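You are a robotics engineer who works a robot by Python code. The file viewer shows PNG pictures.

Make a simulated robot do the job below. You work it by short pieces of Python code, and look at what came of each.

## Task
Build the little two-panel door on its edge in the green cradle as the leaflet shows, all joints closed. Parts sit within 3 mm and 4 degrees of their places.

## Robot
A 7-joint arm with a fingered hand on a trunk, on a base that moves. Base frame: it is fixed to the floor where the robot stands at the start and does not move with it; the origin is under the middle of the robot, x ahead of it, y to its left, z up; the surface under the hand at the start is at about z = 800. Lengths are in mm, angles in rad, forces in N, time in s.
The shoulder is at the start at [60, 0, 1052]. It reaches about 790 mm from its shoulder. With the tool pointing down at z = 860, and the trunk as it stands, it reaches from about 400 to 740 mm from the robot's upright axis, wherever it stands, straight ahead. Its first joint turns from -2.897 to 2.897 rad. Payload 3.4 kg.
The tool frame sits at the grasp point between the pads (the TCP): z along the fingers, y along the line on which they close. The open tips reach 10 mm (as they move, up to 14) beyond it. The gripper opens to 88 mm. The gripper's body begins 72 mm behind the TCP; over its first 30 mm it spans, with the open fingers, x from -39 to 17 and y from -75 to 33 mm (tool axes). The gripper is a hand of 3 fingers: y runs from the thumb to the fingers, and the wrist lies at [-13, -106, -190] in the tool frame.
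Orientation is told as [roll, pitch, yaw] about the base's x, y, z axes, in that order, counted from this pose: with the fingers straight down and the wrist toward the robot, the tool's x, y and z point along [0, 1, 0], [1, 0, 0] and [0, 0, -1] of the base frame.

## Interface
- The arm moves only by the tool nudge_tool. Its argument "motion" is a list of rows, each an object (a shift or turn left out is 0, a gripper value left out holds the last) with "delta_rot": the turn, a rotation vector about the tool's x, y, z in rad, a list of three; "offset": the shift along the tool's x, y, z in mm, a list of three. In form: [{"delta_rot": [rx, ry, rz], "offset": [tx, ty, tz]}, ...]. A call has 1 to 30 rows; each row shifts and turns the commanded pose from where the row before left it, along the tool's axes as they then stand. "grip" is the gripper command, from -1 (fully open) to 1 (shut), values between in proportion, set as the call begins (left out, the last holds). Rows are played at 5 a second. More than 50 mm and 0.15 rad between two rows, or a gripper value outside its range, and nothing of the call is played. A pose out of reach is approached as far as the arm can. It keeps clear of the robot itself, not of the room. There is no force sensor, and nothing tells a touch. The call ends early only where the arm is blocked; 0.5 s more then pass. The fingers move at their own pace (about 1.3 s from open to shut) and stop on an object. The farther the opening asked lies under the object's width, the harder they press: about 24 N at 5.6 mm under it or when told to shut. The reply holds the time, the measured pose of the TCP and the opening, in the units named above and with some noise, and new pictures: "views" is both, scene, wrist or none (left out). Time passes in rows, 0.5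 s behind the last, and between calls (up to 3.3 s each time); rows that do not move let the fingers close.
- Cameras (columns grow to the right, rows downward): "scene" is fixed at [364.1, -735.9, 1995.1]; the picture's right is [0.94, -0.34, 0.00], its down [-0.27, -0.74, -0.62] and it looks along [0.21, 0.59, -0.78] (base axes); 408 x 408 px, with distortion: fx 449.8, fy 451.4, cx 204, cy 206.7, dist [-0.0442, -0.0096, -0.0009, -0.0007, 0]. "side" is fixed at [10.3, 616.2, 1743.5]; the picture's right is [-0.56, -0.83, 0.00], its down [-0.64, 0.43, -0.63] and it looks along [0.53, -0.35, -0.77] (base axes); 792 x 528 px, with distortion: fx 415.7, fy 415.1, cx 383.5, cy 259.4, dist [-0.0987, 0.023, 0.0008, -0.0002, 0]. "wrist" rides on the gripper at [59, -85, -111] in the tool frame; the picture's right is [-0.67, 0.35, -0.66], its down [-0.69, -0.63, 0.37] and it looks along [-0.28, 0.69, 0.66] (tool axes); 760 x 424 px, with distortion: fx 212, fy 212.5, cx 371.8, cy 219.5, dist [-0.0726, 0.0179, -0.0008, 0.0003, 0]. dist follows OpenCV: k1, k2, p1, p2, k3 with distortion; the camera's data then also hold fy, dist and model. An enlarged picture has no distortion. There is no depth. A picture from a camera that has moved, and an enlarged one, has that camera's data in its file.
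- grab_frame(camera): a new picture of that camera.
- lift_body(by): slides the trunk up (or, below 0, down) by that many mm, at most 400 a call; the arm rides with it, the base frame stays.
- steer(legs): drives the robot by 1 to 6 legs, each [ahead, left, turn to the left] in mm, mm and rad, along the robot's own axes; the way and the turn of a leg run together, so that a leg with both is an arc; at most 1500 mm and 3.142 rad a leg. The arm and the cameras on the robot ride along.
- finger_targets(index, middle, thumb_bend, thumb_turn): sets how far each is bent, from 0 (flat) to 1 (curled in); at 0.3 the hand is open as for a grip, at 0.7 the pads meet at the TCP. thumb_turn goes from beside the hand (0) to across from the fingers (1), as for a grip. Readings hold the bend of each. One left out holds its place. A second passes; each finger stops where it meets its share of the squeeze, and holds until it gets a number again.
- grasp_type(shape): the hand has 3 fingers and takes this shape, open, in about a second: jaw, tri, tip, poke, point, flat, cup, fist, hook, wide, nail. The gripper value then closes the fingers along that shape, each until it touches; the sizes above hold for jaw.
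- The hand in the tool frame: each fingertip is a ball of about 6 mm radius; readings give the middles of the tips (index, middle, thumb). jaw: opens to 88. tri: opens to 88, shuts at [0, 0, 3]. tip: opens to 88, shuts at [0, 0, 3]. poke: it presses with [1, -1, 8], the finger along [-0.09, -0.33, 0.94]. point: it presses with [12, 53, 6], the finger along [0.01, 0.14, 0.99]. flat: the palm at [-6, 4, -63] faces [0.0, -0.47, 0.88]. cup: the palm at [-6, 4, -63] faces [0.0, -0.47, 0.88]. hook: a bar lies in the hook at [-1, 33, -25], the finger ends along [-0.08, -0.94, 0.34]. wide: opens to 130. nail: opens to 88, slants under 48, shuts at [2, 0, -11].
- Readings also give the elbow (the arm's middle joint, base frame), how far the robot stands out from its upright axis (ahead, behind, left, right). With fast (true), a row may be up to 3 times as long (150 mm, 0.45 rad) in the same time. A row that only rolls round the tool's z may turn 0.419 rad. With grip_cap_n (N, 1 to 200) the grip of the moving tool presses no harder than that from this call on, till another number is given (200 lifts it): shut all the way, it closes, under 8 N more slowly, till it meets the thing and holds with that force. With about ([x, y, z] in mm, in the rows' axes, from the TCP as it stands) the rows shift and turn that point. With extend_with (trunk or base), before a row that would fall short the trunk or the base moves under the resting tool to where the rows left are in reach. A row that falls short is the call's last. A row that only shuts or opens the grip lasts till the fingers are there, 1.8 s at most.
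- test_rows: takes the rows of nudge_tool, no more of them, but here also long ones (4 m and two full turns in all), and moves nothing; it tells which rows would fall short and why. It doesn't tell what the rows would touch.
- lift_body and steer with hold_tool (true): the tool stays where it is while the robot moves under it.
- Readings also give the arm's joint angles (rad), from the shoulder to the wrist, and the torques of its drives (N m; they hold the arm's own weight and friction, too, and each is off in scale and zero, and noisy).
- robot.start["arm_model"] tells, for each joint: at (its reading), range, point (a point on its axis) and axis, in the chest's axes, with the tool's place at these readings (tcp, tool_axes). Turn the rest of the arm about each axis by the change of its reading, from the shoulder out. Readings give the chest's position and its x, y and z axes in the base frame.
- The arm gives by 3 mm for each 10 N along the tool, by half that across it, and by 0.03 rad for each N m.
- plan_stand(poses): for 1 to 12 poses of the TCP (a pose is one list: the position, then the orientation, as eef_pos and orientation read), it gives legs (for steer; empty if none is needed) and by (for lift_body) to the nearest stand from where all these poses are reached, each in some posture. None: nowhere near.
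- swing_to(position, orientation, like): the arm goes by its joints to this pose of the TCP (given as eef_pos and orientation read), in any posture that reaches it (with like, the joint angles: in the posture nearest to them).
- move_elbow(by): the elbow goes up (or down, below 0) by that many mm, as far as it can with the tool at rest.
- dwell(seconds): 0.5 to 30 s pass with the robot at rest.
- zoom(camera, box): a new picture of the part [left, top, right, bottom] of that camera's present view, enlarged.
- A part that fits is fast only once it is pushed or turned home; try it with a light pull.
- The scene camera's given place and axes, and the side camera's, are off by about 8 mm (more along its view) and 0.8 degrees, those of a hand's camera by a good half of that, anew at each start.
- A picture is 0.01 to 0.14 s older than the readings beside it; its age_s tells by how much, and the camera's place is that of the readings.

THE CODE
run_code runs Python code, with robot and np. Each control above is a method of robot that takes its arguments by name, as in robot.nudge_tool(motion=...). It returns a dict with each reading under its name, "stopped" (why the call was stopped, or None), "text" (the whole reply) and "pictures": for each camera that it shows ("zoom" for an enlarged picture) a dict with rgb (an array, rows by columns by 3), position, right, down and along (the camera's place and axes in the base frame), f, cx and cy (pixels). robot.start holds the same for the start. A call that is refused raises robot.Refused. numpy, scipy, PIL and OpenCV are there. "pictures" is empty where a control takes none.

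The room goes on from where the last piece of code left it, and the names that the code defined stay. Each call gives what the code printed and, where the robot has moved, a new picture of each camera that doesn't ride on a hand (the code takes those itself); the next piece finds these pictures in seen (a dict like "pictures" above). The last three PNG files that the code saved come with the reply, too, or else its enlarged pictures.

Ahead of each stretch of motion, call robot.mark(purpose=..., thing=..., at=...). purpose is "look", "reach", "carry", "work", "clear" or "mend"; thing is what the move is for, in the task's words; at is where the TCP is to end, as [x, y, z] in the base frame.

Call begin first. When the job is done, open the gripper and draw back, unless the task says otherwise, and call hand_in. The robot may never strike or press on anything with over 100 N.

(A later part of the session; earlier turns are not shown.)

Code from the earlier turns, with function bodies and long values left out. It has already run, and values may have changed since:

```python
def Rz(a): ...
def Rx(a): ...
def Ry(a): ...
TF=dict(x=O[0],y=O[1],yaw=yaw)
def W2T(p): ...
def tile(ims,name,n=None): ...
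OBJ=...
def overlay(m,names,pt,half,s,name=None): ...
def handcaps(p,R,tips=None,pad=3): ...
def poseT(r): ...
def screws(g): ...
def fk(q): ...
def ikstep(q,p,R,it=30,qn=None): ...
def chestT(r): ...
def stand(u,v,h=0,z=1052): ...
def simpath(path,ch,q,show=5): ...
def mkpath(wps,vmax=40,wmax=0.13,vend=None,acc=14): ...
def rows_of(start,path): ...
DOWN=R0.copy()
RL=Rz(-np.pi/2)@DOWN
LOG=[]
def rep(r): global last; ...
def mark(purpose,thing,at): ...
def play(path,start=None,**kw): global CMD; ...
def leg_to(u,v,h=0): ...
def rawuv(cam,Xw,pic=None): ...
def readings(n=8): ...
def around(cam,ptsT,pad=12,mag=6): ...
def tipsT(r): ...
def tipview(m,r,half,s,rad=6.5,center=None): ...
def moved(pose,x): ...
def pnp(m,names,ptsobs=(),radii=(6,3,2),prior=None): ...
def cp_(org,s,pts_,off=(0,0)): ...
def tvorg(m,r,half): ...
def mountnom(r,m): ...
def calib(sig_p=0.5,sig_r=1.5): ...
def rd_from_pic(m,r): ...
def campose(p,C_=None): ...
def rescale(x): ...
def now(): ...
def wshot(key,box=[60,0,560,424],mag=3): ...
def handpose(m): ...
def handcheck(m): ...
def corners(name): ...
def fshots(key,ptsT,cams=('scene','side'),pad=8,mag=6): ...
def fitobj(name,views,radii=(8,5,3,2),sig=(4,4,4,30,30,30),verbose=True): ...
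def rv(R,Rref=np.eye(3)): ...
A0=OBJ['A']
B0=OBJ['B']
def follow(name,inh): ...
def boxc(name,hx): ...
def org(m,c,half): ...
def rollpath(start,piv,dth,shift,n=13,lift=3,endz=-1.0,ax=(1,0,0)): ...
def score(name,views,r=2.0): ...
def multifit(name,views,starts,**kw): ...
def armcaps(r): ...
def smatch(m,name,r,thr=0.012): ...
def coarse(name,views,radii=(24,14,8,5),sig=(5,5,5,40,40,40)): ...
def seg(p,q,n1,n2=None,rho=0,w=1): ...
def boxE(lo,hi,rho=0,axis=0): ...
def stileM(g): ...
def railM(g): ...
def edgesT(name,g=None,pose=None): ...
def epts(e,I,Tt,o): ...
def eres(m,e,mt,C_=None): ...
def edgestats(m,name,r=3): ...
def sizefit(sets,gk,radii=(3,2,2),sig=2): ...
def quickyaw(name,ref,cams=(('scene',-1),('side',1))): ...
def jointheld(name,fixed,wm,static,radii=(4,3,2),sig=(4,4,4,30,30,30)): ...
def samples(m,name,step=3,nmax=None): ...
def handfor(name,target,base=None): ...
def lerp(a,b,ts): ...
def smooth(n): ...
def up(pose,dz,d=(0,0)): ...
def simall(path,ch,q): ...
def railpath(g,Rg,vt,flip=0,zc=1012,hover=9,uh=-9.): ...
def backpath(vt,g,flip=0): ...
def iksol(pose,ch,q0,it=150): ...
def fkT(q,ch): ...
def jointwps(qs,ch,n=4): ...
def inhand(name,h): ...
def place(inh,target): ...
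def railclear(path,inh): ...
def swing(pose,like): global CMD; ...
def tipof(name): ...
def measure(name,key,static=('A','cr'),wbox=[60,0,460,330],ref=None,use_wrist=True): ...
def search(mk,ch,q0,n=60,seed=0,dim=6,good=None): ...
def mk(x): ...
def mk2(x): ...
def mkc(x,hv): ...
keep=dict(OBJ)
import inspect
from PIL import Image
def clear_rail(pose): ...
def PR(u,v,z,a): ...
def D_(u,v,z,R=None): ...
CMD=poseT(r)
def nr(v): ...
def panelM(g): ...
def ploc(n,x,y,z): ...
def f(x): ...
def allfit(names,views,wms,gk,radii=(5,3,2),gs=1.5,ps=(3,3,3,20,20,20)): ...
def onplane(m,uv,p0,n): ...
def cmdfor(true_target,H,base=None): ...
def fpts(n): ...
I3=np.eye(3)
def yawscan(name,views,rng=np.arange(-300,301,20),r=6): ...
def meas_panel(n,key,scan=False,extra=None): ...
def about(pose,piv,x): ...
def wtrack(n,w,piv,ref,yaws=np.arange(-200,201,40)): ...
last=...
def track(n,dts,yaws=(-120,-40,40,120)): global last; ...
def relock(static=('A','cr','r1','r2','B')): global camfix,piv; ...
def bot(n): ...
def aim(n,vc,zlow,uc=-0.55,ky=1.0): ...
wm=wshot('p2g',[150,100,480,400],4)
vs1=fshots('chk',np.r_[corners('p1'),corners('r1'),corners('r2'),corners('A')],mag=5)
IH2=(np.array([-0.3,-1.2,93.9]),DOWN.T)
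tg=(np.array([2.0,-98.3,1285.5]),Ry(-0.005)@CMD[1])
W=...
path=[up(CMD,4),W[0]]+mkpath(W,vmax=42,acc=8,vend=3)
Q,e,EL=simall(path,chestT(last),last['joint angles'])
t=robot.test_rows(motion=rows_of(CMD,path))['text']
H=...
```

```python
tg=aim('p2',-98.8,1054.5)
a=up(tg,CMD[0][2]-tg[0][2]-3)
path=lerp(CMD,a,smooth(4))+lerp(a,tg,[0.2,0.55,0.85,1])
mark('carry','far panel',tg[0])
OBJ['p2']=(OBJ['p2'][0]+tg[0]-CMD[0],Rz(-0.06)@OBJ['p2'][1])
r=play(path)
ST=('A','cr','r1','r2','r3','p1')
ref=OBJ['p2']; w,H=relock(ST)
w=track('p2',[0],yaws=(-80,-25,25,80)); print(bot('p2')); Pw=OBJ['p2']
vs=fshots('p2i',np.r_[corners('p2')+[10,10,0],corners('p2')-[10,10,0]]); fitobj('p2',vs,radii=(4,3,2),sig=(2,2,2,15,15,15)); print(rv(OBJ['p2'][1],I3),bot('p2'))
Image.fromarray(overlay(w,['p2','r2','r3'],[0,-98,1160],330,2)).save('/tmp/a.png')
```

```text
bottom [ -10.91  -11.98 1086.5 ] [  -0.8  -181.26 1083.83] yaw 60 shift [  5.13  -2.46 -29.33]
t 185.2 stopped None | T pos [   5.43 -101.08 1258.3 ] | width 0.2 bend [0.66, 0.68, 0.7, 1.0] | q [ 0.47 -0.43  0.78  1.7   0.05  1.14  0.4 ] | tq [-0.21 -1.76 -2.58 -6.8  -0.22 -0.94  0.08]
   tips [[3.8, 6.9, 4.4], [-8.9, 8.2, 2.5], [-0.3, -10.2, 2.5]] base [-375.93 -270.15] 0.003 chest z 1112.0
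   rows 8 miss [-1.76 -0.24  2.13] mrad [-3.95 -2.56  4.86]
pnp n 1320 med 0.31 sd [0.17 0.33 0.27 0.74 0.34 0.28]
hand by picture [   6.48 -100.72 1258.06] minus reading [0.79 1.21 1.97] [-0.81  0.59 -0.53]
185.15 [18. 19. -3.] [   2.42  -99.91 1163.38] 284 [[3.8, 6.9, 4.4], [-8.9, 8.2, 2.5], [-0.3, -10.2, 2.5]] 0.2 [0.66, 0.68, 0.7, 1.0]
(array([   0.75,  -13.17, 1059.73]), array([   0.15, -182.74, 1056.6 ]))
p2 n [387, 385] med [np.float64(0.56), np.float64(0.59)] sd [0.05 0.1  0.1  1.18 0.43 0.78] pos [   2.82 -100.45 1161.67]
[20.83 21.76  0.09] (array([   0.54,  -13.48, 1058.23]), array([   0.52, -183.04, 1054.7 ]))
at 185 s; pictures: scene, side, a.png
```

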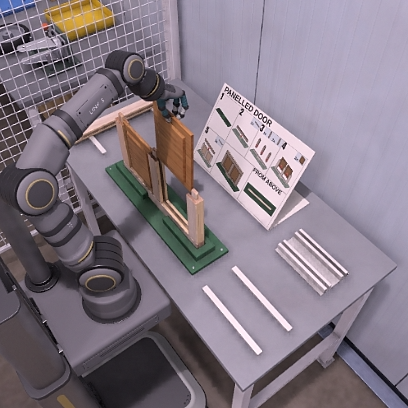

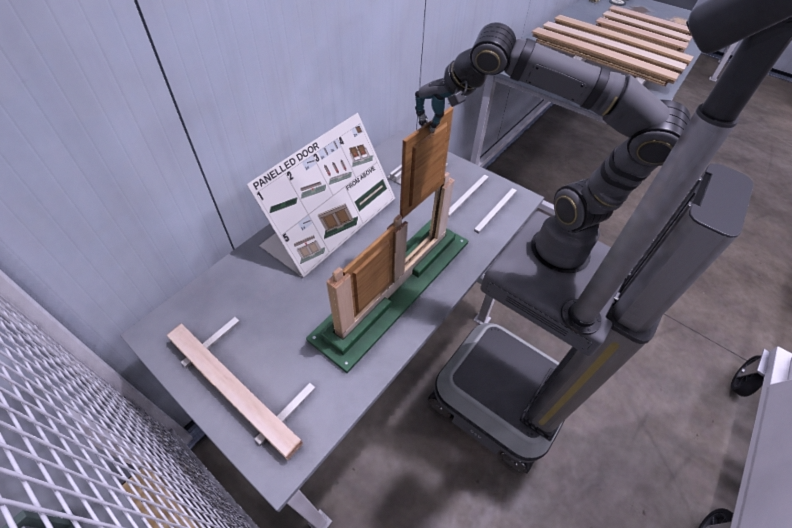

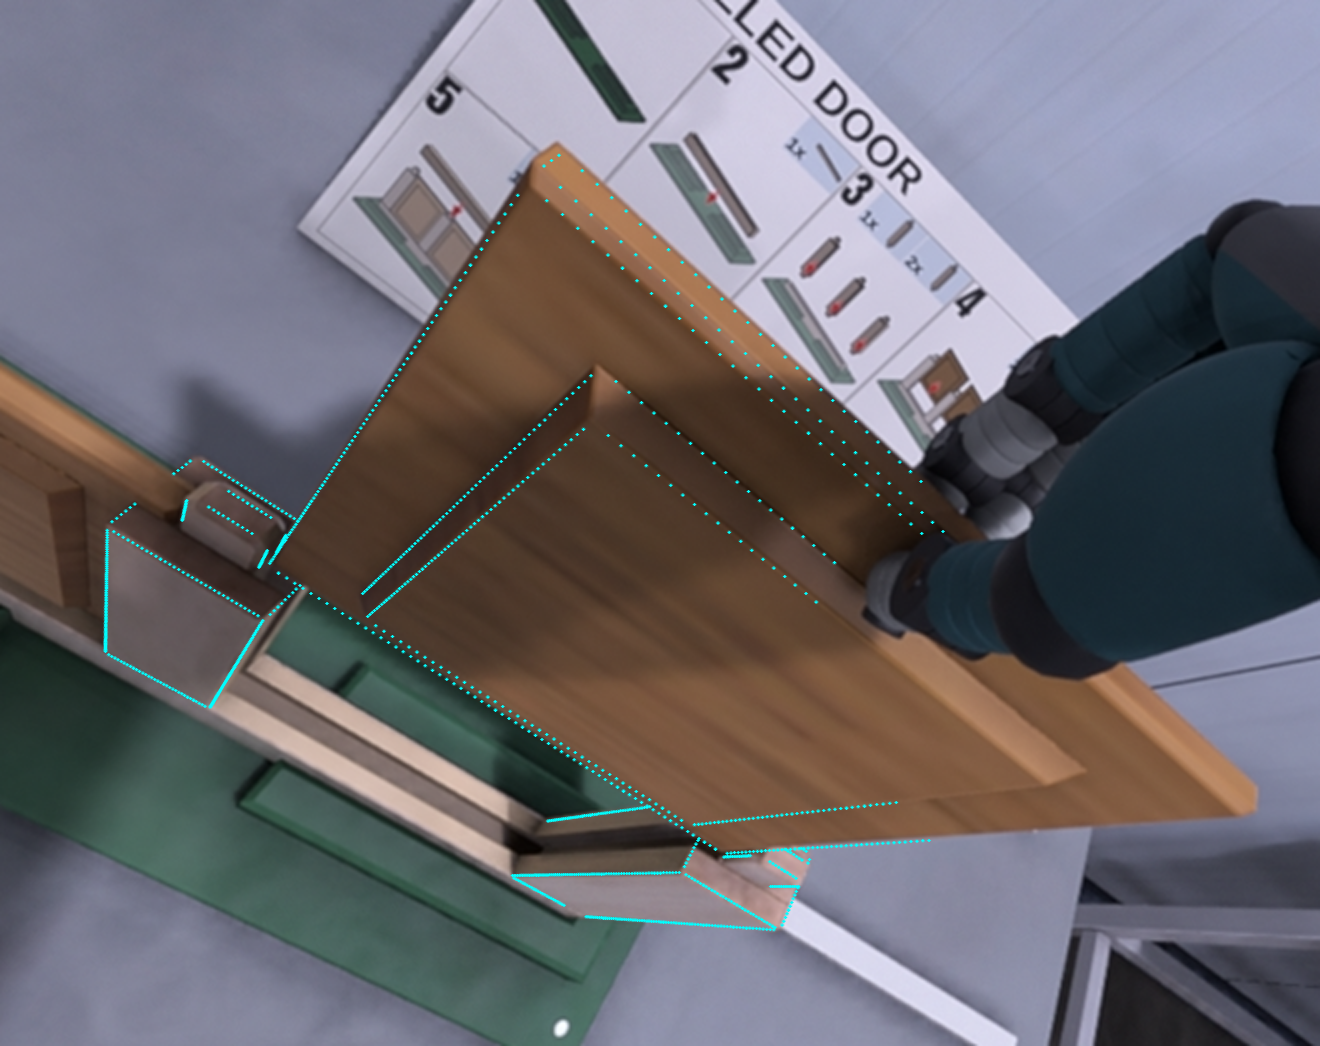

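```python
tg=(CMD[0]+[-1.1,-0.5,-17],CMD[1])
a=up(tg,15.5)
path=[a]+lerp(a,tg,[0.2,0.55,1])
mark('carry','far panel',tg[0])
OBJ['p2']=(OBJ['p2'][0]+tg[0]-CMD[0],OBJ['p2'][1])
r=play(path)
ref=OBJ['p2']; w,H=relock(ST)
w=track('p2',[0],yaws=(-50,0,50)); print(bot('p2')); Pw=OBJ['p2']
vs=fshots('p2i',np.r_[corners('p2')+[10,10,0],corners('p2')-[10,10,0]]); fitobj('p2',vs,radii=(4,3,2),sig=(2,2,2,15,15,15)); print(rv(OBJ['p2'][1],I3),bot('p2'))
Image.fromarray(overlay(w,[],[0,-98,1160],330,2)).save('/tmp/a.png')
```

```text
t 186.6 stopped None | T pos [   6.84 -102.65 1239.7 ] | width 0.2 bend [0.66, 0.68, 0.7, 1.0] | q [ 0.46 -0.45  0.77  1.77  0.07  1.09  0.4 ] | tq [-0.08 -1.26 -2.67 -6.97 -0.2  -0.9   0.06]
   tips [[3.8, 6.9, 4.4], [-8.9, 8.2, 2.5], [-0.3, -10.2, 2.5]] base [-375.93 -270.15] 0.003 chest z 1112.0
   rows 4 miss [ 0.75 -1.31  0.53] mrad [-3.95 -2.56  6.86]
pnp n 1270 med 0.33 sd [0.18 0.35 0.28 0.8  0.36 0.29]
hand by picture [   6.03 -101.83 1240.71] minus reading [0.83 1.57 0.73] [-0.44  1.03  1.22]
186.58 [23. 24. -1.] [   1.6  -100.6  1145.83] 278 [[3.8, 6.9, 4.4], [-8.9, 8.2, 2.5], [-0.3, -10.2, 2.5]] 0.2 [0.66, 0.68, 0.7, 1.0]
(array([  -0.86,  -13.43, 1042.57]), array([  -1.01, -182.98, 1038.72]))
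p2 n [372, 377] med [np.float64(0.42), np.float64(0.57)] sd [0.04 0.08 0.1  1.12 0.41 0.63] pos [   2.06 -101.71 1144.39]
[22.02 25.45 -3.11] (array([  -0.32,  -14.61, 1041.07]), array([  -0.9 , -184.17, 1037.34]))
at 187 s; pictures: scene, side, a.png
```

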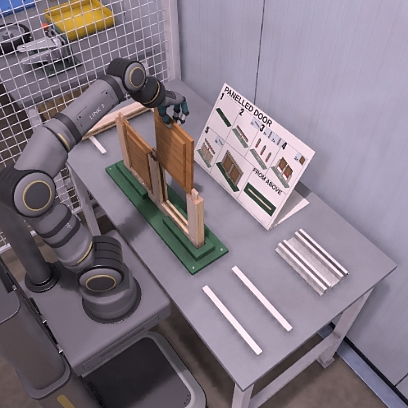

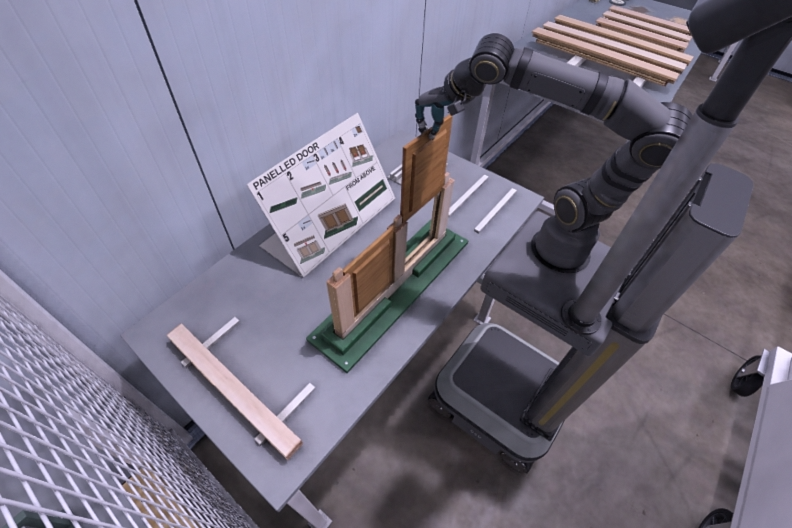

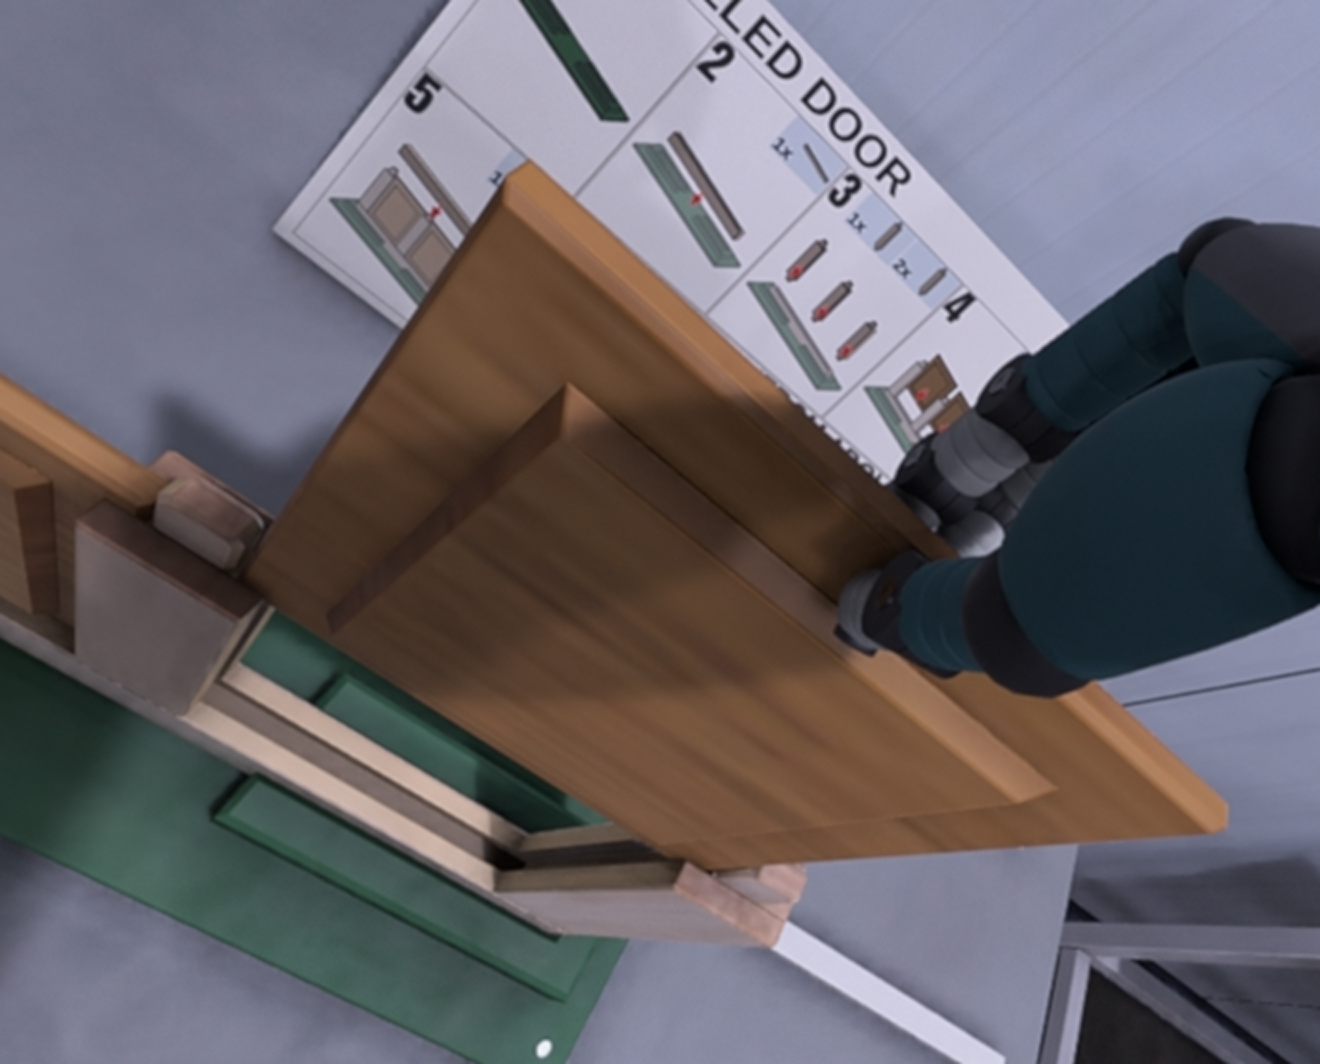

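```python
dz=-191.3
mid=(CMD[0]+[-3.8,3.6,-60],Ry(-0.028)@Rx(-0.016)@CMD[1]); tg=(CMD[0]+[-4.9,4.3,dz],Ry(-0.035)@Rx(-0.024)@CMD[1])
path=mkpath([CMD,mid,up(tg,25),tg],vmax=24,acc=5,vend=1.5)
Q,e,EL=simall(path,chestT(last),last['joint angles']); print(len(path),e,Q[-1]); print([round(p[0][2]-tg[0][2],1) for p in path])
t=robot.test_rows(motion=rows_of(CMD,path))['text']; print(t)
if t.startswith('every row'):
    mark('carry','far panel',tg[0])
    r=play(path)
    OBJ['p2']=(np.array([-0.55,-98.8,955.5]),I3)
    vs=fshots('p2j',np.r_[corners('p2')+[10,30,20],corners('p2')-[10,30,20]]); fitobj('p2',vs,radii=(6,4,3,2),sig=(2,2,2,15,15,15)); print(rv(OBJ['p2'][1],I3),bot('p2'))
    tile([overlay(m,['p2','r2','r3'],[0,-98,960],380,1) for m in vs],'/tmp/c.png')
```

```text
13 0.003143083131824216 [ 0.58 -0.47  1.12  2.32  0.    0.48  0.67]
[np.float64(184.2), np.float64(172.6), np.float64(156.3), np.float64(135.4), np.float64(112.3), np.float64(89.3), np.float64(67.0), np.float64(47.7), np.float64(31.7), np.float64(19.0), np.float64(9.4), np.float64(3.1), np.float64(0.0)]
every row is in reach
fingertips at the last pose, as now bent (base frame): [[581.0, 124.0, 1043.0], [585.0, 111.0, 1045.0], [565.0, 115.0, 1044.0]]
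t 189.6 stopped None | T pos [  -1.96  -97.51 1050.8 ] | width 0.3 bend [0.66, 0.68, 0.7, 1.0] | q [ 0.57 -0.46  1.11  2.33 -0.01  0.48  0.67] | tq [ 0.4   1.59 -1.84 -3.62 -0.08 -0.08  0.04]
   tips [[4.4, 6.7, 4.2], [-8.9, 8.2, 2.5], [-0.3, -10.2, 2.5]] base [-375.93 -270.15] 0.003 chest z 1114.6
   rows 13 miss [-3.14 -0.47  2.93] mrad [ 4.93 -1.69  0.09]
p2 n [262, 242] med [np.float64(0.51), np.float64(0.57)] sd [0.08 0.15 0.2  2.12 0.61 1.23] pos [ -1.34 -99.56 955.5 ]
[-3.08  2.18 -2.73] (array([ -1.34, -15.09, 849.99]), array([  -1.8 , -184.69,  850.51]))
at 190 s; pictures: scene, side, c.png
```

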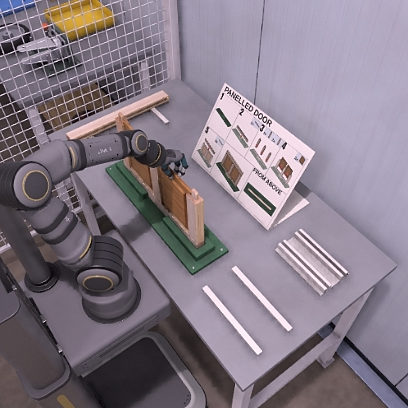

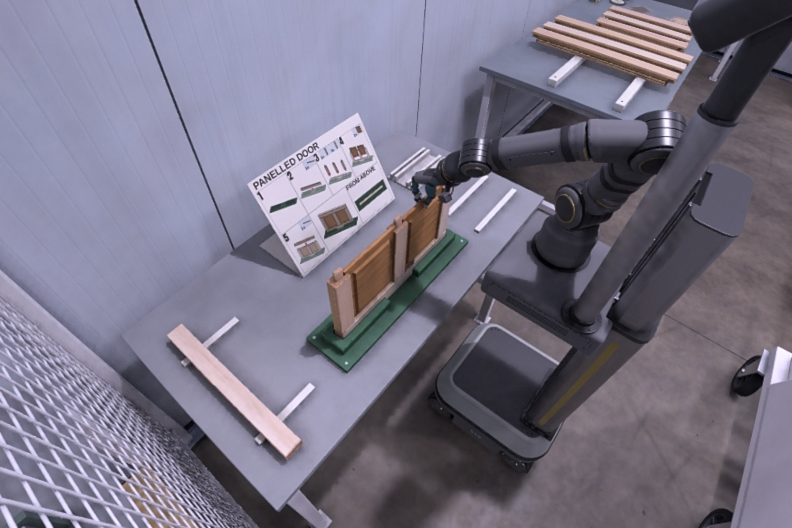

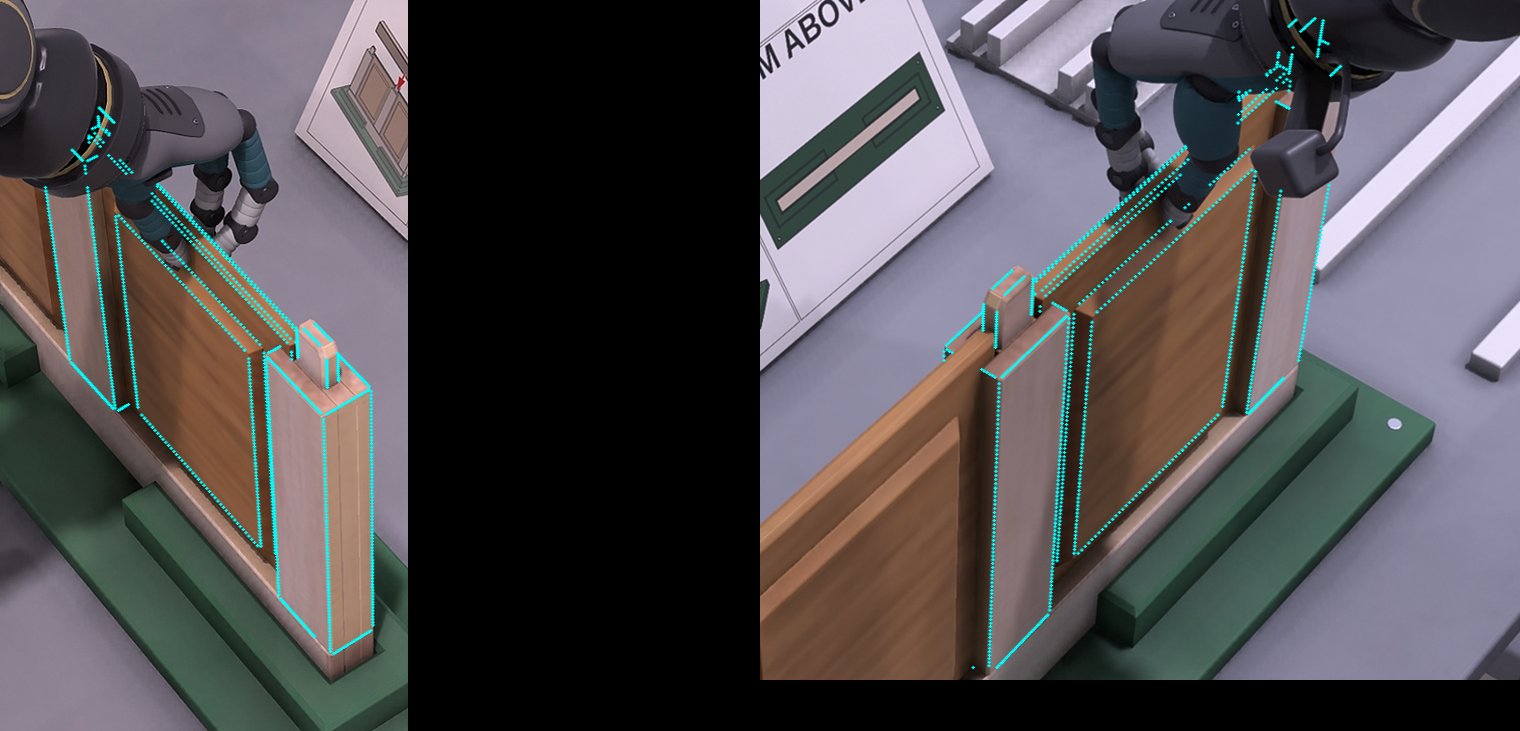

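```python
P2=OBJ['p2']
for r_ in LOG[7:19]:
    p,R=poseT(r_); b=W2T([r_['robot x, y, heading'][0],r_['robot x, y, heading'][1],0])
    print(r_['t'],p.round(1),rv(R,RL).round(),np.round(r_['joint angles'],2),b[:2].round(),round(r_['robot x, y, heading'][2]-TF['yaw'],2),r_['chest position'][2],r_['width'])
print(A0); print(B0); print(RL)
```

```text
20.0 [107.8 408.3 872.1] [-1. -2. 15.] [-0.6   0.81 -0.33  1.4  -0.39  1.22  2.09] [-412.  333.] 0.01 1051.0 84.1
21.5 [107.4 409.4 839.6] [-1. -0. 15.] [-0.57  0.88 -0.29  1.39 -0.41  1.17  2.14] [-412.  333.] 0.01 1051.3 50.5
22.3 [108.7 409.6 839.8] [-1. -2. 15.] [-0.57  0.88 -0.29  1.39 -0.41  1.17  2.14] [-412.  333.] 0.01 1051.3 50.5
23.6 [108.9 409.2 839.6] [ 0.  0. 13.] [-0.57  0.88 -0.29  1.39 -0.41  1.17  2.14] [-412.  333.] 0.01 1051.3 38.5
27.3 [108.5 364.3 839.2] [1417.    8.   13.] [0.51 0.99 0.3  1.41 0.54 1.11 0.92] [-412.  333.] 0.01 1051.3 38.0
32.5 [106.7 374.5 888.4] [ 3. -1.  7.] [-0.51  0.73 -0.29  1.46 -0.46  1.2   2.07] [-412.  333.] 0.01 1051.3 50.7
33.4 [108.3 375.3 888. ] [ 3. -1.  7.] [-0.51  0.74 -0.29  1.46 -0.46  1.2   2.06] [-412.  333.] 0.01 1051.3 79.7
38.7 [109.6 357.7 845.2] [ 3.  1. -1.] [-0.46  0.81 -0.26  1.48 -0.48  1.1   2.11] [-412.  333.] 0.01 1051.3 48.3
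40.4 [109.8 358.  844.9] [ 1. -2. -0.] [-0.46  0.81 -0.26  1.48 -0.48  1.1   2.11] [-412.  333.] 0.01 1051.3 20.0
45.8 [ -0.4   1.2 882.9] [   1.   -5. 1569.] [ 1.62  0.78  0.87  1.72 -0.05  0.49 -0.99] [-412.  333.] 0.01 1051.3 17.2
47.8 [  0.1   1.  882.7] [   1.   -5. 1569.] [ 1.62  0.78  0.87  1.71 -0.05  0.49 -0.99] [-412.  333.] 0.01 1051.3 17.6
54.8 [  0.8   2.2 848.9] [  -2.  -12. 1589.] [ 1.6   0.87  0.84  1.72 -0.07  0.43 -1.03] [-412.  333.] 0.01 1051.3 18.1
(array([109.88, 384.54, 827.01]), array([[ 0.,  1.,  0.],
       [ 0., -0.,  1.],
       [ 1.,  0.,  0.]]))
(array([109.79, 474.28, 827.03]), array([[ 0.,  1., -0.],
       [ 0., -0., -1.],
       [-1.,  0.,  0.]]))
[[ 1.  0.  0.]
 [ 0. -1.  0.]
 [ 0.  0. -1.]]
at 190 s; pictures: none, as the robot has not moved
```

```python
def capsq(q,ch,tips=None):
    p,R=fkT(q,ch); ps=fk(q)[2]@ch[1].T+ch[0]
    return handcaps(p,R,tips if tips is not None else [[0,26,3],[-7,-3,-45],[0,-26,2]],pad=0)+[(ps[5],ps[4],45),(ps[4],ps[3],52),(ps[3],ps[1],58)]
def boxdist(P,lo,hi): return np.linalg.norm(np.maximum(0,np.maximum(np.array(lo)-P,P-np.array(hi))),axis=-1)
def clr(q,ch,top=1077):
    dd=1e9; fv=0
    for a,b,rad in capsq(q,ch):
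        P=a+np.outer(np.linspace(0,1,12),b-a)
        dd=min(dd,min(boxdist(P,[-14.3,-220,816],[13.3,220,1051]).min(),boxdist(P,[-5,-209,816],[4,209,top]).min())-rad); fv=max(fv,P[:,1].max()+rad)
    return dd,fv
pivB=np.array([109.8,474.28-22.45,813.5]); s0=(np.array([109.8,474.3,839.3]),RL)
# check my simulation against the earlier real roll
sA=(np.array([108.9,409.2,839.6]),RL); pa=rollpath(sA,np.array([109,409.2-22.45,813.5]),np.radians(81),0,n=15)
Q,e,EL=simall(pa,stand(-412,333,0.01,1051.3)[0:2] if False else (chestT(LOG[10])),LOG[10]['joint angles']); print('sim',Q[-1].round(2),'real',LOG[11]['joint angles'],pa[-1][0])
print(chestT(last),stand(-375.9,-270.15,0.003,1114.6))
for st in [(-415,340),(-415,370),(-400,370),(-385,370)]:
  for z in (1052,1115):
    chs=stand(st[0],st[1],0,z)
    for seed in ([-0.57,0.88,-0.29,1.39,-0.41,1.17,2.14],[-0.9,0.88,-0.7,1.39,-0.2,1.3,2.14]):
        qs,e0=iksol(s0,chs,seed)
        pth=rollpath(s0,pivB,np.radians(81),20,n=15); Q,e,EL=simall(pth,chs,qs)
        c=[clr(q,chs) for q in Q]
        print(st,z,qs.round(2),'->',Q[-1].round(2),'err %.1f'%max(e,e0),'door %.0f'%min(a[0] for a in c),'vmax %.0f'%max(a[1] for a in c),'elb',EL[-1].round())
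```

```text
sim [0.47 0.97 0.23 1.43 0.6  1.11 0.89] real [0.513, 0.988, 0.295, 1.408, 0.539, 1.107, 0.916] [108.9  364.48 838.76]
(array([-377.98, -270.38, 1114.6 ]), array([[ 1., -0., -0.],
       [ 0.,  1.,  0.],
       [ 0., -0.,  1.]])) (array([-375.9 , -270.15, 1114.6 ]), array([[ 1., -0.,  0.],
       [ 0.,  1.,  0.],
       [ 0.,  0.,  1.]]))
(-415, 340) 1052 [-0.66  0.99 -0.28  1.19 -0.35  1.31  2.18] -> [0.33 0.93 0.26 1.52 0.68 0.97 0.95] err 0.0 door 10 vmax 630 elb [-135.  273. 1182.]
(-415, 340) 1052 [-0.83  1.05 -0.58  1.19 -0.09  1.28  2.05] -> [ 0.13  0.91 -0.    1.52  0.91  1.07  0.84] err 0.0 door 25 vmax 630 elb [-130.  309. 1186.]
(-415, 340) 1115 [-0.65  1.14 -0.26  1.13 -0.34  1.23  2.24] -> [0.42 1.14 0.39 1.43 0.52 0.86 0.96] err 0.0 door 1 vmax 630 elb [-121.  249. 1195.]
(-415, 340) 1115 [-0.8   1.2  -0.54  1.13 -0.06  1.2   2.1 ] -> [0.24 1.1  0.15 1.43 0.8  0.94 0.82] err 0.0 door 17 vmax 630 elb [-113.  284. 1204.]
(-415, 370) 1052 [-0.62  0.93 -0.29  1.29 -0.37  1.25  2.16] -> [0.38 0.94 0.25 1.49 0.65 1.02 0.92] err 0.0 door 15 vmax 630 elb [-138.  291. 1179.]
(-415, 370) 1052 [-0.81  1.01 -0.6   1.29 -0.1   1.21  2.01] -> [ 0.19  0.92 -0.01  1.49  0.87  1.11  0.81] err 0.0 door 30 vmax 630 elb [-130.  326. 1182.]
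(-415, 370) 1115 [-0.62  1.09 -0.28  1.24 -0.36  1.16  2.21] -> [0.47 1.15 0.38 1.4  0.5  0.91 0.93] err 0.0 door 6 vmax 630 elb [-125.  267. 1193.]
(-415, 370) 1115 [-0.78  1.15 -0.56  1.24 -0.07  1.13  2.07] -> [0.3  1.11 0.14 1.4  0.76 0.99 0.8 ] err 0.0 door 22 vmax 630 elb [-116.  300. 1201.]
(-400, 370) 1052 [-0.65  0.89 -0.29  1.38 -0.38  1.21  2.19] -> [0.38 0.9  0.23 1.58 0.69 1.   0.88] err 0.0 door 17 vmax 630 elb [-128.  292. 1189.]
(-400, 370) 1052 [-0.85  0.96 -0.6   1.38 -0.11  1.18  2.04] -> [ 0.18  0.88 -0.03  1.58  0.9   1.09  0.77] err 0.0 door 31 vmax 630 elb [-121.  327. 1192.]
(-400, 370) 1115 [-0.64  1.04 -0.29  1.33 -0.36  1.12  2.24] -> [0.49 1.11 0.38 1.49 0.52 0.88 0.9 ] err 0.0 door 6 vmax 630 elb [-115.  263. 1202.]
(-400, 370) 1115 [-0.82  1.11 -0.56  1.33 -0.08  1.09  2.08] -> [0.31 1.07 0.14 1.49 0.78 0.96 0.76] err 0.0 door 23 vmax 630 elb [-105.  298. 1211.]
(-385, 370) 1052 [-0.68  0.84 -0.3   1.46 -0.39  1.19  2.22] -> [0.38 0.85 0.22 1.66 0.72 0.98 0.83] err 0.0 door 19 vmax 630 elb [-119.  294. 1198.]
(-385, 370) 1052 [-0.89  0.92 -0.61  1.46 -0.12  1.15  2.05] -> [ 0.17  0.84 -0.05  1.66  0.93  1.08  0.72] err 0.0 door 33 vmax 630 elb [-111.  330. 1200.]
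(-385, 370) 1115 [-0.67  1.   -0.29  1.42 -0.37  1.09  2.27] -> [0.52 1.08 0.39 1.57 0.54 0.84 0.86] err 0.0 door 7 vmax 630 elb [-105.  259. 1210.]
(-385, 370) 1115 [-0.86  1.07 -0.57  1.42 -0.08  1.05  2.1 ] -> [0.33 1.03 0.14 1.57 0.8  0.94 0.71] err 0.0 door 24 vmax 630 elb [ -94.  296. 1219.]
at 190 s; pictures: none, as the robot has not moved
```

```python
chs=stand(-402,368,0,1115); ch=chestT(last)
def leafd(P):
    # distance to the leaning leaflet (thin sheet)
    a=np.array([217,802.]);b=np.array([368,1055.]); d=b-a; t=np.clip(((P[:,[0,2]]-a)@d)/(d@d),0,1); e=np.linalg.norm(P[:,[0,2]]-(a+np.outer(t,d)),axis=1)
    dv=np.maximum(0,np.maximum(-281-P[:,1],P[:,1]-135)); return np.hypot(e,dv)
def clrall(q,ch,top=1077):
    d,fv=clr(q,ch,top); l=min(leafd(a+np.outer(np.linspace(0,1,8),b-a)).min()-rad for a,b,rad in capsq(q,ch)); return d,fv,l
for seed in ([-0.95,1.1,-0.75,1.33,0.1,1.1,2.0],[-1.1,1.2,-0.95,1.33,0.3,1.1,1.9],[-1.2,1.3,-1.15,1.33,0.5,1.1,1.8]):
    qs,e0=iksol(s0,chs,seed)
    pth=rollpath(s0,pivB,np.radians(81),20,n=15); Q,e,EL=simall(pth,chs,qs); c=[clr(q,chs) for q in Q]
    print(qs.round(2),'->',Q[-1].round(2),'err %.1f'%max(e,e0),'door %.0f'%min(a[0] for a in c),'vmax %.0f'%max(a[1] for a in c),'elb',EL[0].round(),EL[-1].round(),'step %.2f'%np.abs(np.diff(Q,axis=0)).max())
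    hov=(np.array([109.8,474.3,1110.]),RL); Qh,e,EL=simall(mkpath([s0,hov]),chs,qs); qh=Qh[-1]; print('   hover',qh.round(2),e,'vmax',max(clr(q,chs)[1] for q in Qh).round())
    Q1,e,_=simall(mkpath([CMD,up(CMD,25),up(CMD,55,(15,0))]),ch,last['joint angles']); q1=Q1[-1]
    cs=[clrall(q1+(qh-q1)*t,ch) for t in np.linspace(0,1,15)]; print('   swing door',np.round([a[0] for a in cs]),'leaf',round(min(a[2] for a in cs))); print('   ',[fkT(q1+(qh-q1)*t,ch)[0].round().tolist() for t in np.linspace(0,1,7)])
    cs=[clrall(qh,(ch[0]+(chs[0]-ch[0])*t,ch[1])) for t in np.linspace(0,1,15)]; print('   drive door',round(min(a[0] for a in cs)),'leaf',round(min(a[2] for a in cs)))
```

```text
[-0.91  1.19 -0.73  1.31  0.11  1.1   1.98] -> [ 0.18  1.07 -0.02  1.48  0.94  1.03  0.69] err 0.0 door 32 vmax 630 elb [-170.  549. 1196.] [-101.  321. 1211.] step 0.14
   hover [-0.99  0.79 -0.99  1.12 -0.01  1.62  1.71] 0.004132354509478393 vmax 631.0
   swing door [ 12.  34.  51.  61.  67.  70.  72.  75.  80.  87.  92.  99. 106. 114. 122.] leaf 201
    [[16.0, -97.0, 1103.0], [37.0, -97.0, 1140.0], [65.0, -116.0, 1139.0], [93.0, -142.0, 1111.0], [113.0, -166.0, 1082.0], [128.0, -180.0, 1077.0], [134.0, -163.0, 1110.0]]
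   drive door 110 leaf 217
[-1.    1.28 -0.9   1.31  0.32  1.12  1.86] -> [ 0.05  1.08 -0.19  1.48  1.09  1.12  0.63] err 0.0 door 41 vmax 644 elb [-181.  565. 1177.] [ -97.  347. 1209.] step 0.14
   hover [-1.04  0.86 -1.14  1.12  0.11  1.62  1.64] 0.004268698879166502 vmax 644.0
   swing door [ 12.  34.  50.  59.  64.  66.  68.  72.  79.  84.  91.  98. 106. 114. 122.] leaf 195
    [[16.0, -97.0, 1103.0], [38.0, -100.0, 1138.0], [68.0, -122.0, 1131.0], [95.0, -150.0, 1097.0], [115.0, -177.0, 1067.0], [129.0, -189.0, 1068.0], [134.0, -163.0, 1110.0]]
   drive door 110 leaf 217
[-1.07  1.38 -1.05  1.31  0.51  1.16  1.76] -> [-0.05  1.1  -0.33  1.48  1.21  1.19  0.6 ] err 0.0 door 48 vmax 653 elb [-190.  577. 1157.] [ -94.  368. 1204.] step 0.13
   hover [-1.07  0.92 -1.26  1.12  0.22  1.63  1.58] 0.004886309805458231 vmax 653.0
   swing door [ 12.  34.  48.  57.  61.  62.  65.  71.  76.  82.  90.  98. 106. 114. 122.] leaf 191
    [[16.0, -97.0, 1103.0], [40.0, -102.0, 1136.0], [70.0, -128.0, 1124.0], [97.0, -159.0, 1085.0], [115.0, -187.0, 1055.0], [129.0, -198.0, 1061.0], [134.0, -163.0, 1110.0]]
   drive door 110 leaf 217
at 190 s; pictures: none, as the robot has not moved
```

```python
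qs,e0=iksol(s0,chs,[-0.95,1.1,-0.75,1.33,0.1,1.1,2.0]); hov=(np.array([109.8,474.3,1110.]),RL); qh=simall(mkpath([s0,hov]),chs,qs)[0][-1]
path=mkpath([CMD,up(CMD,25,(1,0)),up(CMD,58,(15,0))],vend=20)
mark('clear','far panel',path[-1][0])
r=play([CMD,CMD]+path,grip=0.3,grip_cap_n=200)
mark('reach','top stile',[109.8,474.3,839.3])
ch=chestT(last); pre=fkT(qh,ch); print(pre[0])
r=swing(pre,qh)
r=rep(robot.steer(legs=[leg_to(-402,368,0)])); CMD=poseT(r); print(rv(CMD[1],RL))
```

```text
t 192.3 stopped None | T pos [  14.4   -96.57 1107.8 ] | width 31.2 bend [0.56, 0.56, 0.55, 1.0] | q [ 0.51 -0.45  0.97  2.17 -0.01  0.65  0.58] | tq [ 0.24  0.17 -2.65 -5.97 -0.19 -0.38  0.03]
   tips [[4.9, 22.0, 3.0], [-9.1, 20.5, 4.1], [-0.3, -22.2, 1.5]] base [-375.93 -270.15] 0.003 chest z 1114.4
   rows 5 miss [-1.78  0.48  1.93] mrad [-1.17 -3.32  1.87]
[ 134.01 -163.47 1109.66]
t 195.3 stopped None | T pos [ 134.23 -163.16 1110.  ] | width 31.2 bend [0.56, 0.56, 0.55, 1.0] | q [-0.97  0.78 -0.96  1.11 -0.02  1.62  1.71] | tq [ -0.48 -11.23  -3.8   -4.82  -0.52   0.09   0.09]
   tips [[4.9, 22.0, 3.0], [-9.1, 20.5, 4.1], [-0.3, -22.2, 1.5]] base [-375.93 -270.15] 0.003 chest z 1115.1
   miss [0.22 0.31 0.34] [0.88 1.75 1.55]
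t 198.9 stopped None | T pos [ 112.23  471.13 1109.6 ] | width 31.2 bend [0.56, 0.56, 0.55, 1.0] | q [-0.97  0.78 -0.96  1.11 -0.02  1.62  1.71] | tq [ -0.46 -11.03  -3.22  -4.9   -0.34   0.1    0.08]
   tips [[4.9, 22.0, 3.0], [-9.1, 20.5, 4.1], [-0.3, -22.2, 1.5]] base [-400.14  367.93] -0.007 chest z 1114.6
[-1.    2.   -3.27]
at 199 s; pictures: scene, side
```

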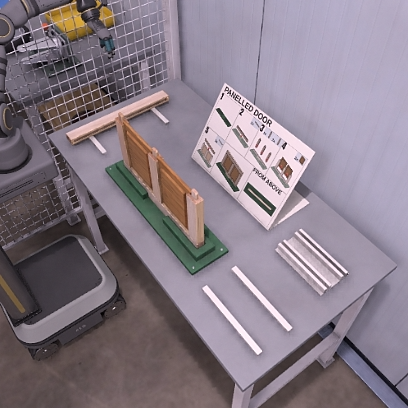

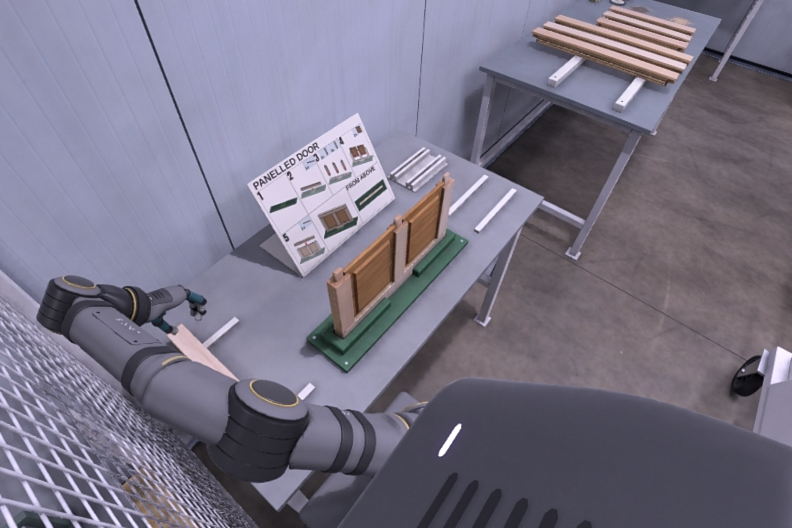

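```python
vs1=fshots('chk',np.r_[corners('p1'),corners('r1'),corners('r2'),corners('A')],mag=6)
for n in ['p1','p2','r1','r3','r2']:
    fitobj(n,vs1,radii=(3,2),sig=(1,1,1,8,8,8)); print('    ',rv(OBJ[n][1],keep[n][1]))
OBJ['A']=keep['A']
tile([m['rgb'] for m in vs1],'/tmp/c.png')
wm=wshot('Bw',[30,0,560,424],3); pnp(wm,['B'],radii=(10,6,4,3,2)); H=handcheck(wm); print(H[0]-CMD[0],rv(H[1],RL))
Image.fromarray(overlay(wm,['B','r1','p1'],[110,440,830],600,1)).save('/tmp/a.png')
```

```text
p1 n [285, 294] med [np.float64(0.32), np.float64(0.32)] sd [0.11 0.12 0.25 1.72 0.5  1.12] pos [ -1.24  98.4  955.42]
     [-1.03  0.17 -4.58]
p2 n [295, 310] med [np.float64(0.25), np.float64(0.53)] sd [0.07 0.16 0.18 2.06 0.49 1.16] pos [ -1.2  -99.47 955.42]
     [-5.23  1.38 -5.21]
r1 n [208, 222] med [np.float64(0.49), np.float64(0.24)] sd [0.08 0.08 0.15 0.71 0.6  4.23] pos [ -0.68 197.3  956.15]
     [-0.14 -0.35 -5.1 ]
r3 n [209, 201] med [np.float64(0.31), np.float64(0.43)] sd [0.07 0.12 0.15 1.42 0.65 3.63] pos [ -0.7   -0.68 956.37]
     [-1.07  0.92  9.46]
r2 n [257, 201] med [np.float64(0.42), np.float64(0.44)] sd [0.07 0.09 0.14 1.27 0.78 4.18] pos [  -0.8  -197.66  956.51]
     [-1.43 -0.94 -4.29]
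pnp n 264 med 0.12 sd [1.39 1.23 0.38 3.08 2.7  0.57]
hand by picture [ 112.99  473.23 1109.84] minus reading [ 1.66  2.2  -0.24] [-8.37  7.11 -2.78]
[0.76 2.09 0.24] [-9.31  9.53 -5.91]
at 199 s; pictures: c.png, a.png
```

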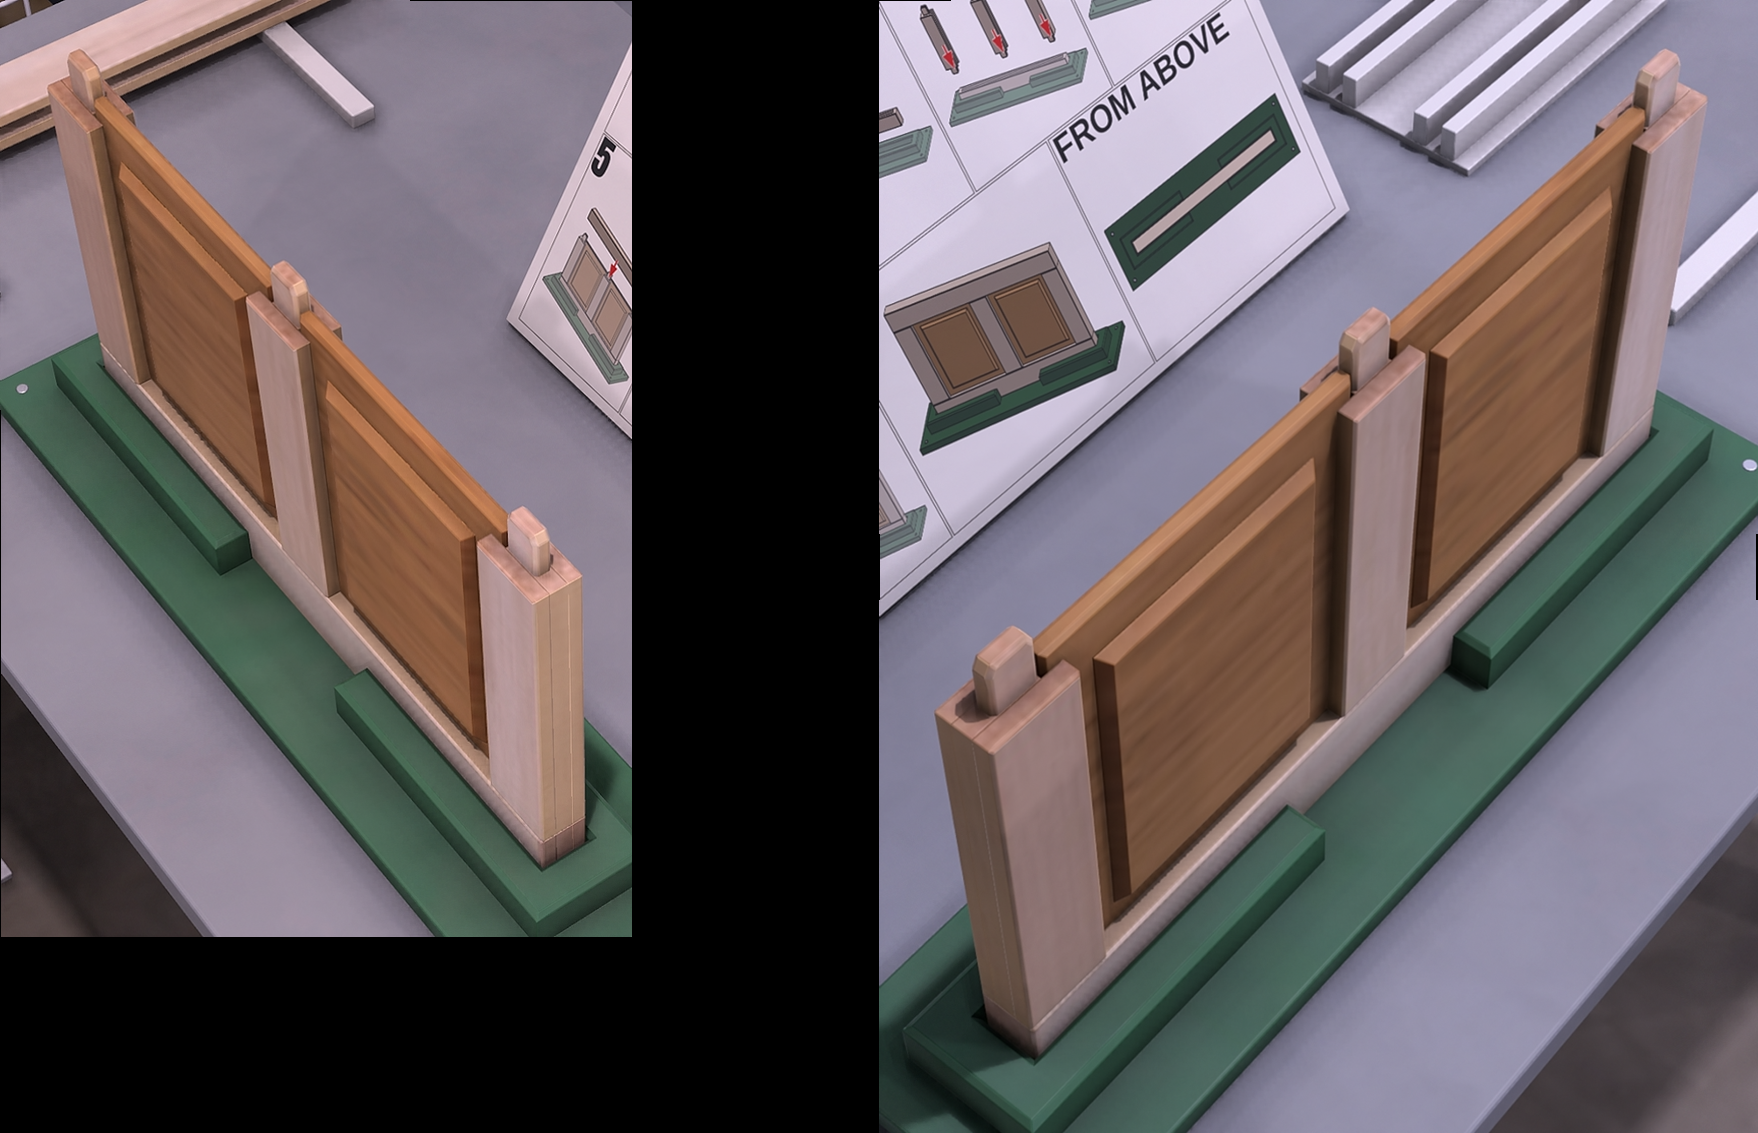

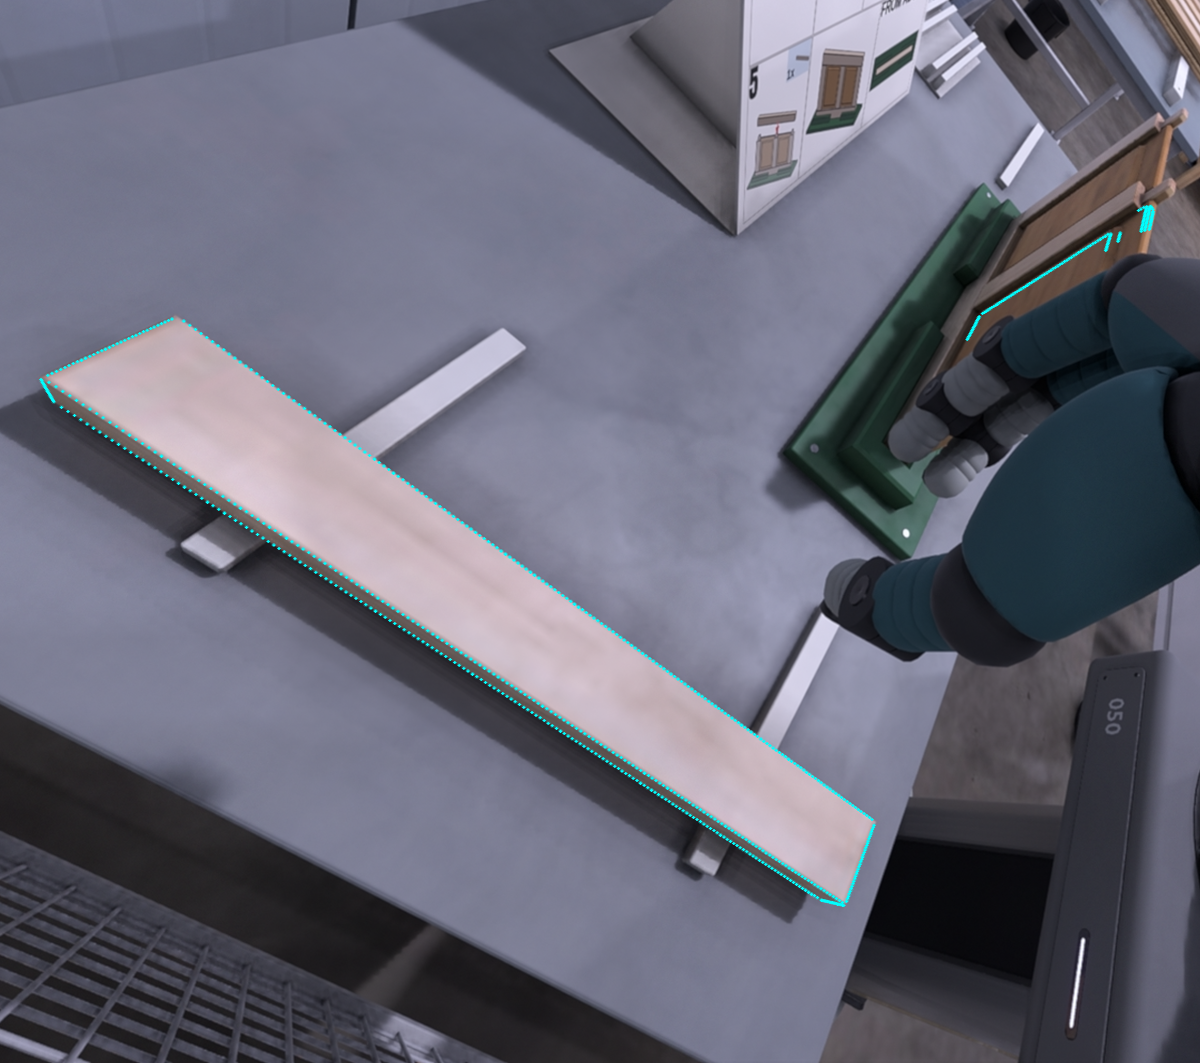

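```python
import linecache
fn=inspect.getsourcefile(rollpath) or rollpath.__code__.co_filename; print(fn)
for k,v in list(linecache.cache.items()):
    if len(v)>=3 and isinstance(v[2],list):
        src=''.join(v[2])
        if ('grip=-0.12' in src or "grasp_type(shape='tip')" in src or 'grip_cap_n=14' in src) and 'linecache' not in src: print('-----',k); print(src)
```

```text
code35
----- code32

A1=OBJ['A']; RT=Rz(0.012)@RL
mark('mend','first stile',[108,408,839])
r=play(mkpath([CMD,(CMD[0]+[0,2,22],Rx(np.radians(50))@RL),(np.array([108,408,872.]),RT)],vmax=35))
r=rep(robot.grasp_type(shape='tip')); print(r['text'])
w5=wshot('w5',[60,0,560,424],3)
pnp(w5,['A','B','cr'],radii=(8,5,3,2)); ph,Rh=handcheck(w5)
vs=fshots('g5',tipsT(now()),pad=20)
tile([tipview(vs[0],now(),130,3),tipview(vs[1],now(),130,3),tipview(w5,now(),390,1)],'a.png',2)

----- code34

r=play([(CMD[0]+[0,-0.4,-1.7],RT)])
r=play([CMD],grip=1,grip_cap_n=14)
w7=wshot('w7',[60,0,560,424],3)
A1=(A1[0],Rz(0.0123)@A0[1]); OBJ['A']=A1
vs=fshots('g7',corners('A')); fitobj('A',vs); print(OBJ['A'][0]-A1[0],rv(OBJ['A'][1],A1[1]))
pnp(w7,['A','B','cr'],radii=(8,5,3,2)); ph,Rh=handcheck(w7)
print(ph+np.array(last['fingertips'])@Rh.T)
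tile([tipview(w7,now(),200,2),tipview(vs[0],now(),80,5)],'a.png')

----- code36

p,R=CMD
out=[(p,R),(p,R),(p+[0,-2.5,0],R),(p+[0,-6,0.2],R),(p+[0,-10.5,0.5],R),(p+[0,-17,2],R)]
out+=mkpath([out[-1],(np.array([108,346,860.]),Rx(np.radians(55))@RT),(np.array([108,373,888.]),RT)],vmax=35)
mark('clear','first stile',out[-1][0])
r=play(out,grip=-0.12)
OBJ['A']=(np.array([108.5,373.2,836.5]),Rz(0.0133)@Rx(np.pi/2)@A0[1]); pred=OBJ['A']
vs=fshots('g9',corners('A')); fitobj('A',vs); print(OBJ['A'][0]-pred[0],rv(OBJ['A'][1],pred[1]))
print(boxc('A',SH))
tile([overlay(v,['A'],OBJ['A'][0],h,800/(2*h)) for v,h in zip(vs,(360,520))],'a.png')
at 199 s; pictures: none, as the robot has not moved
```

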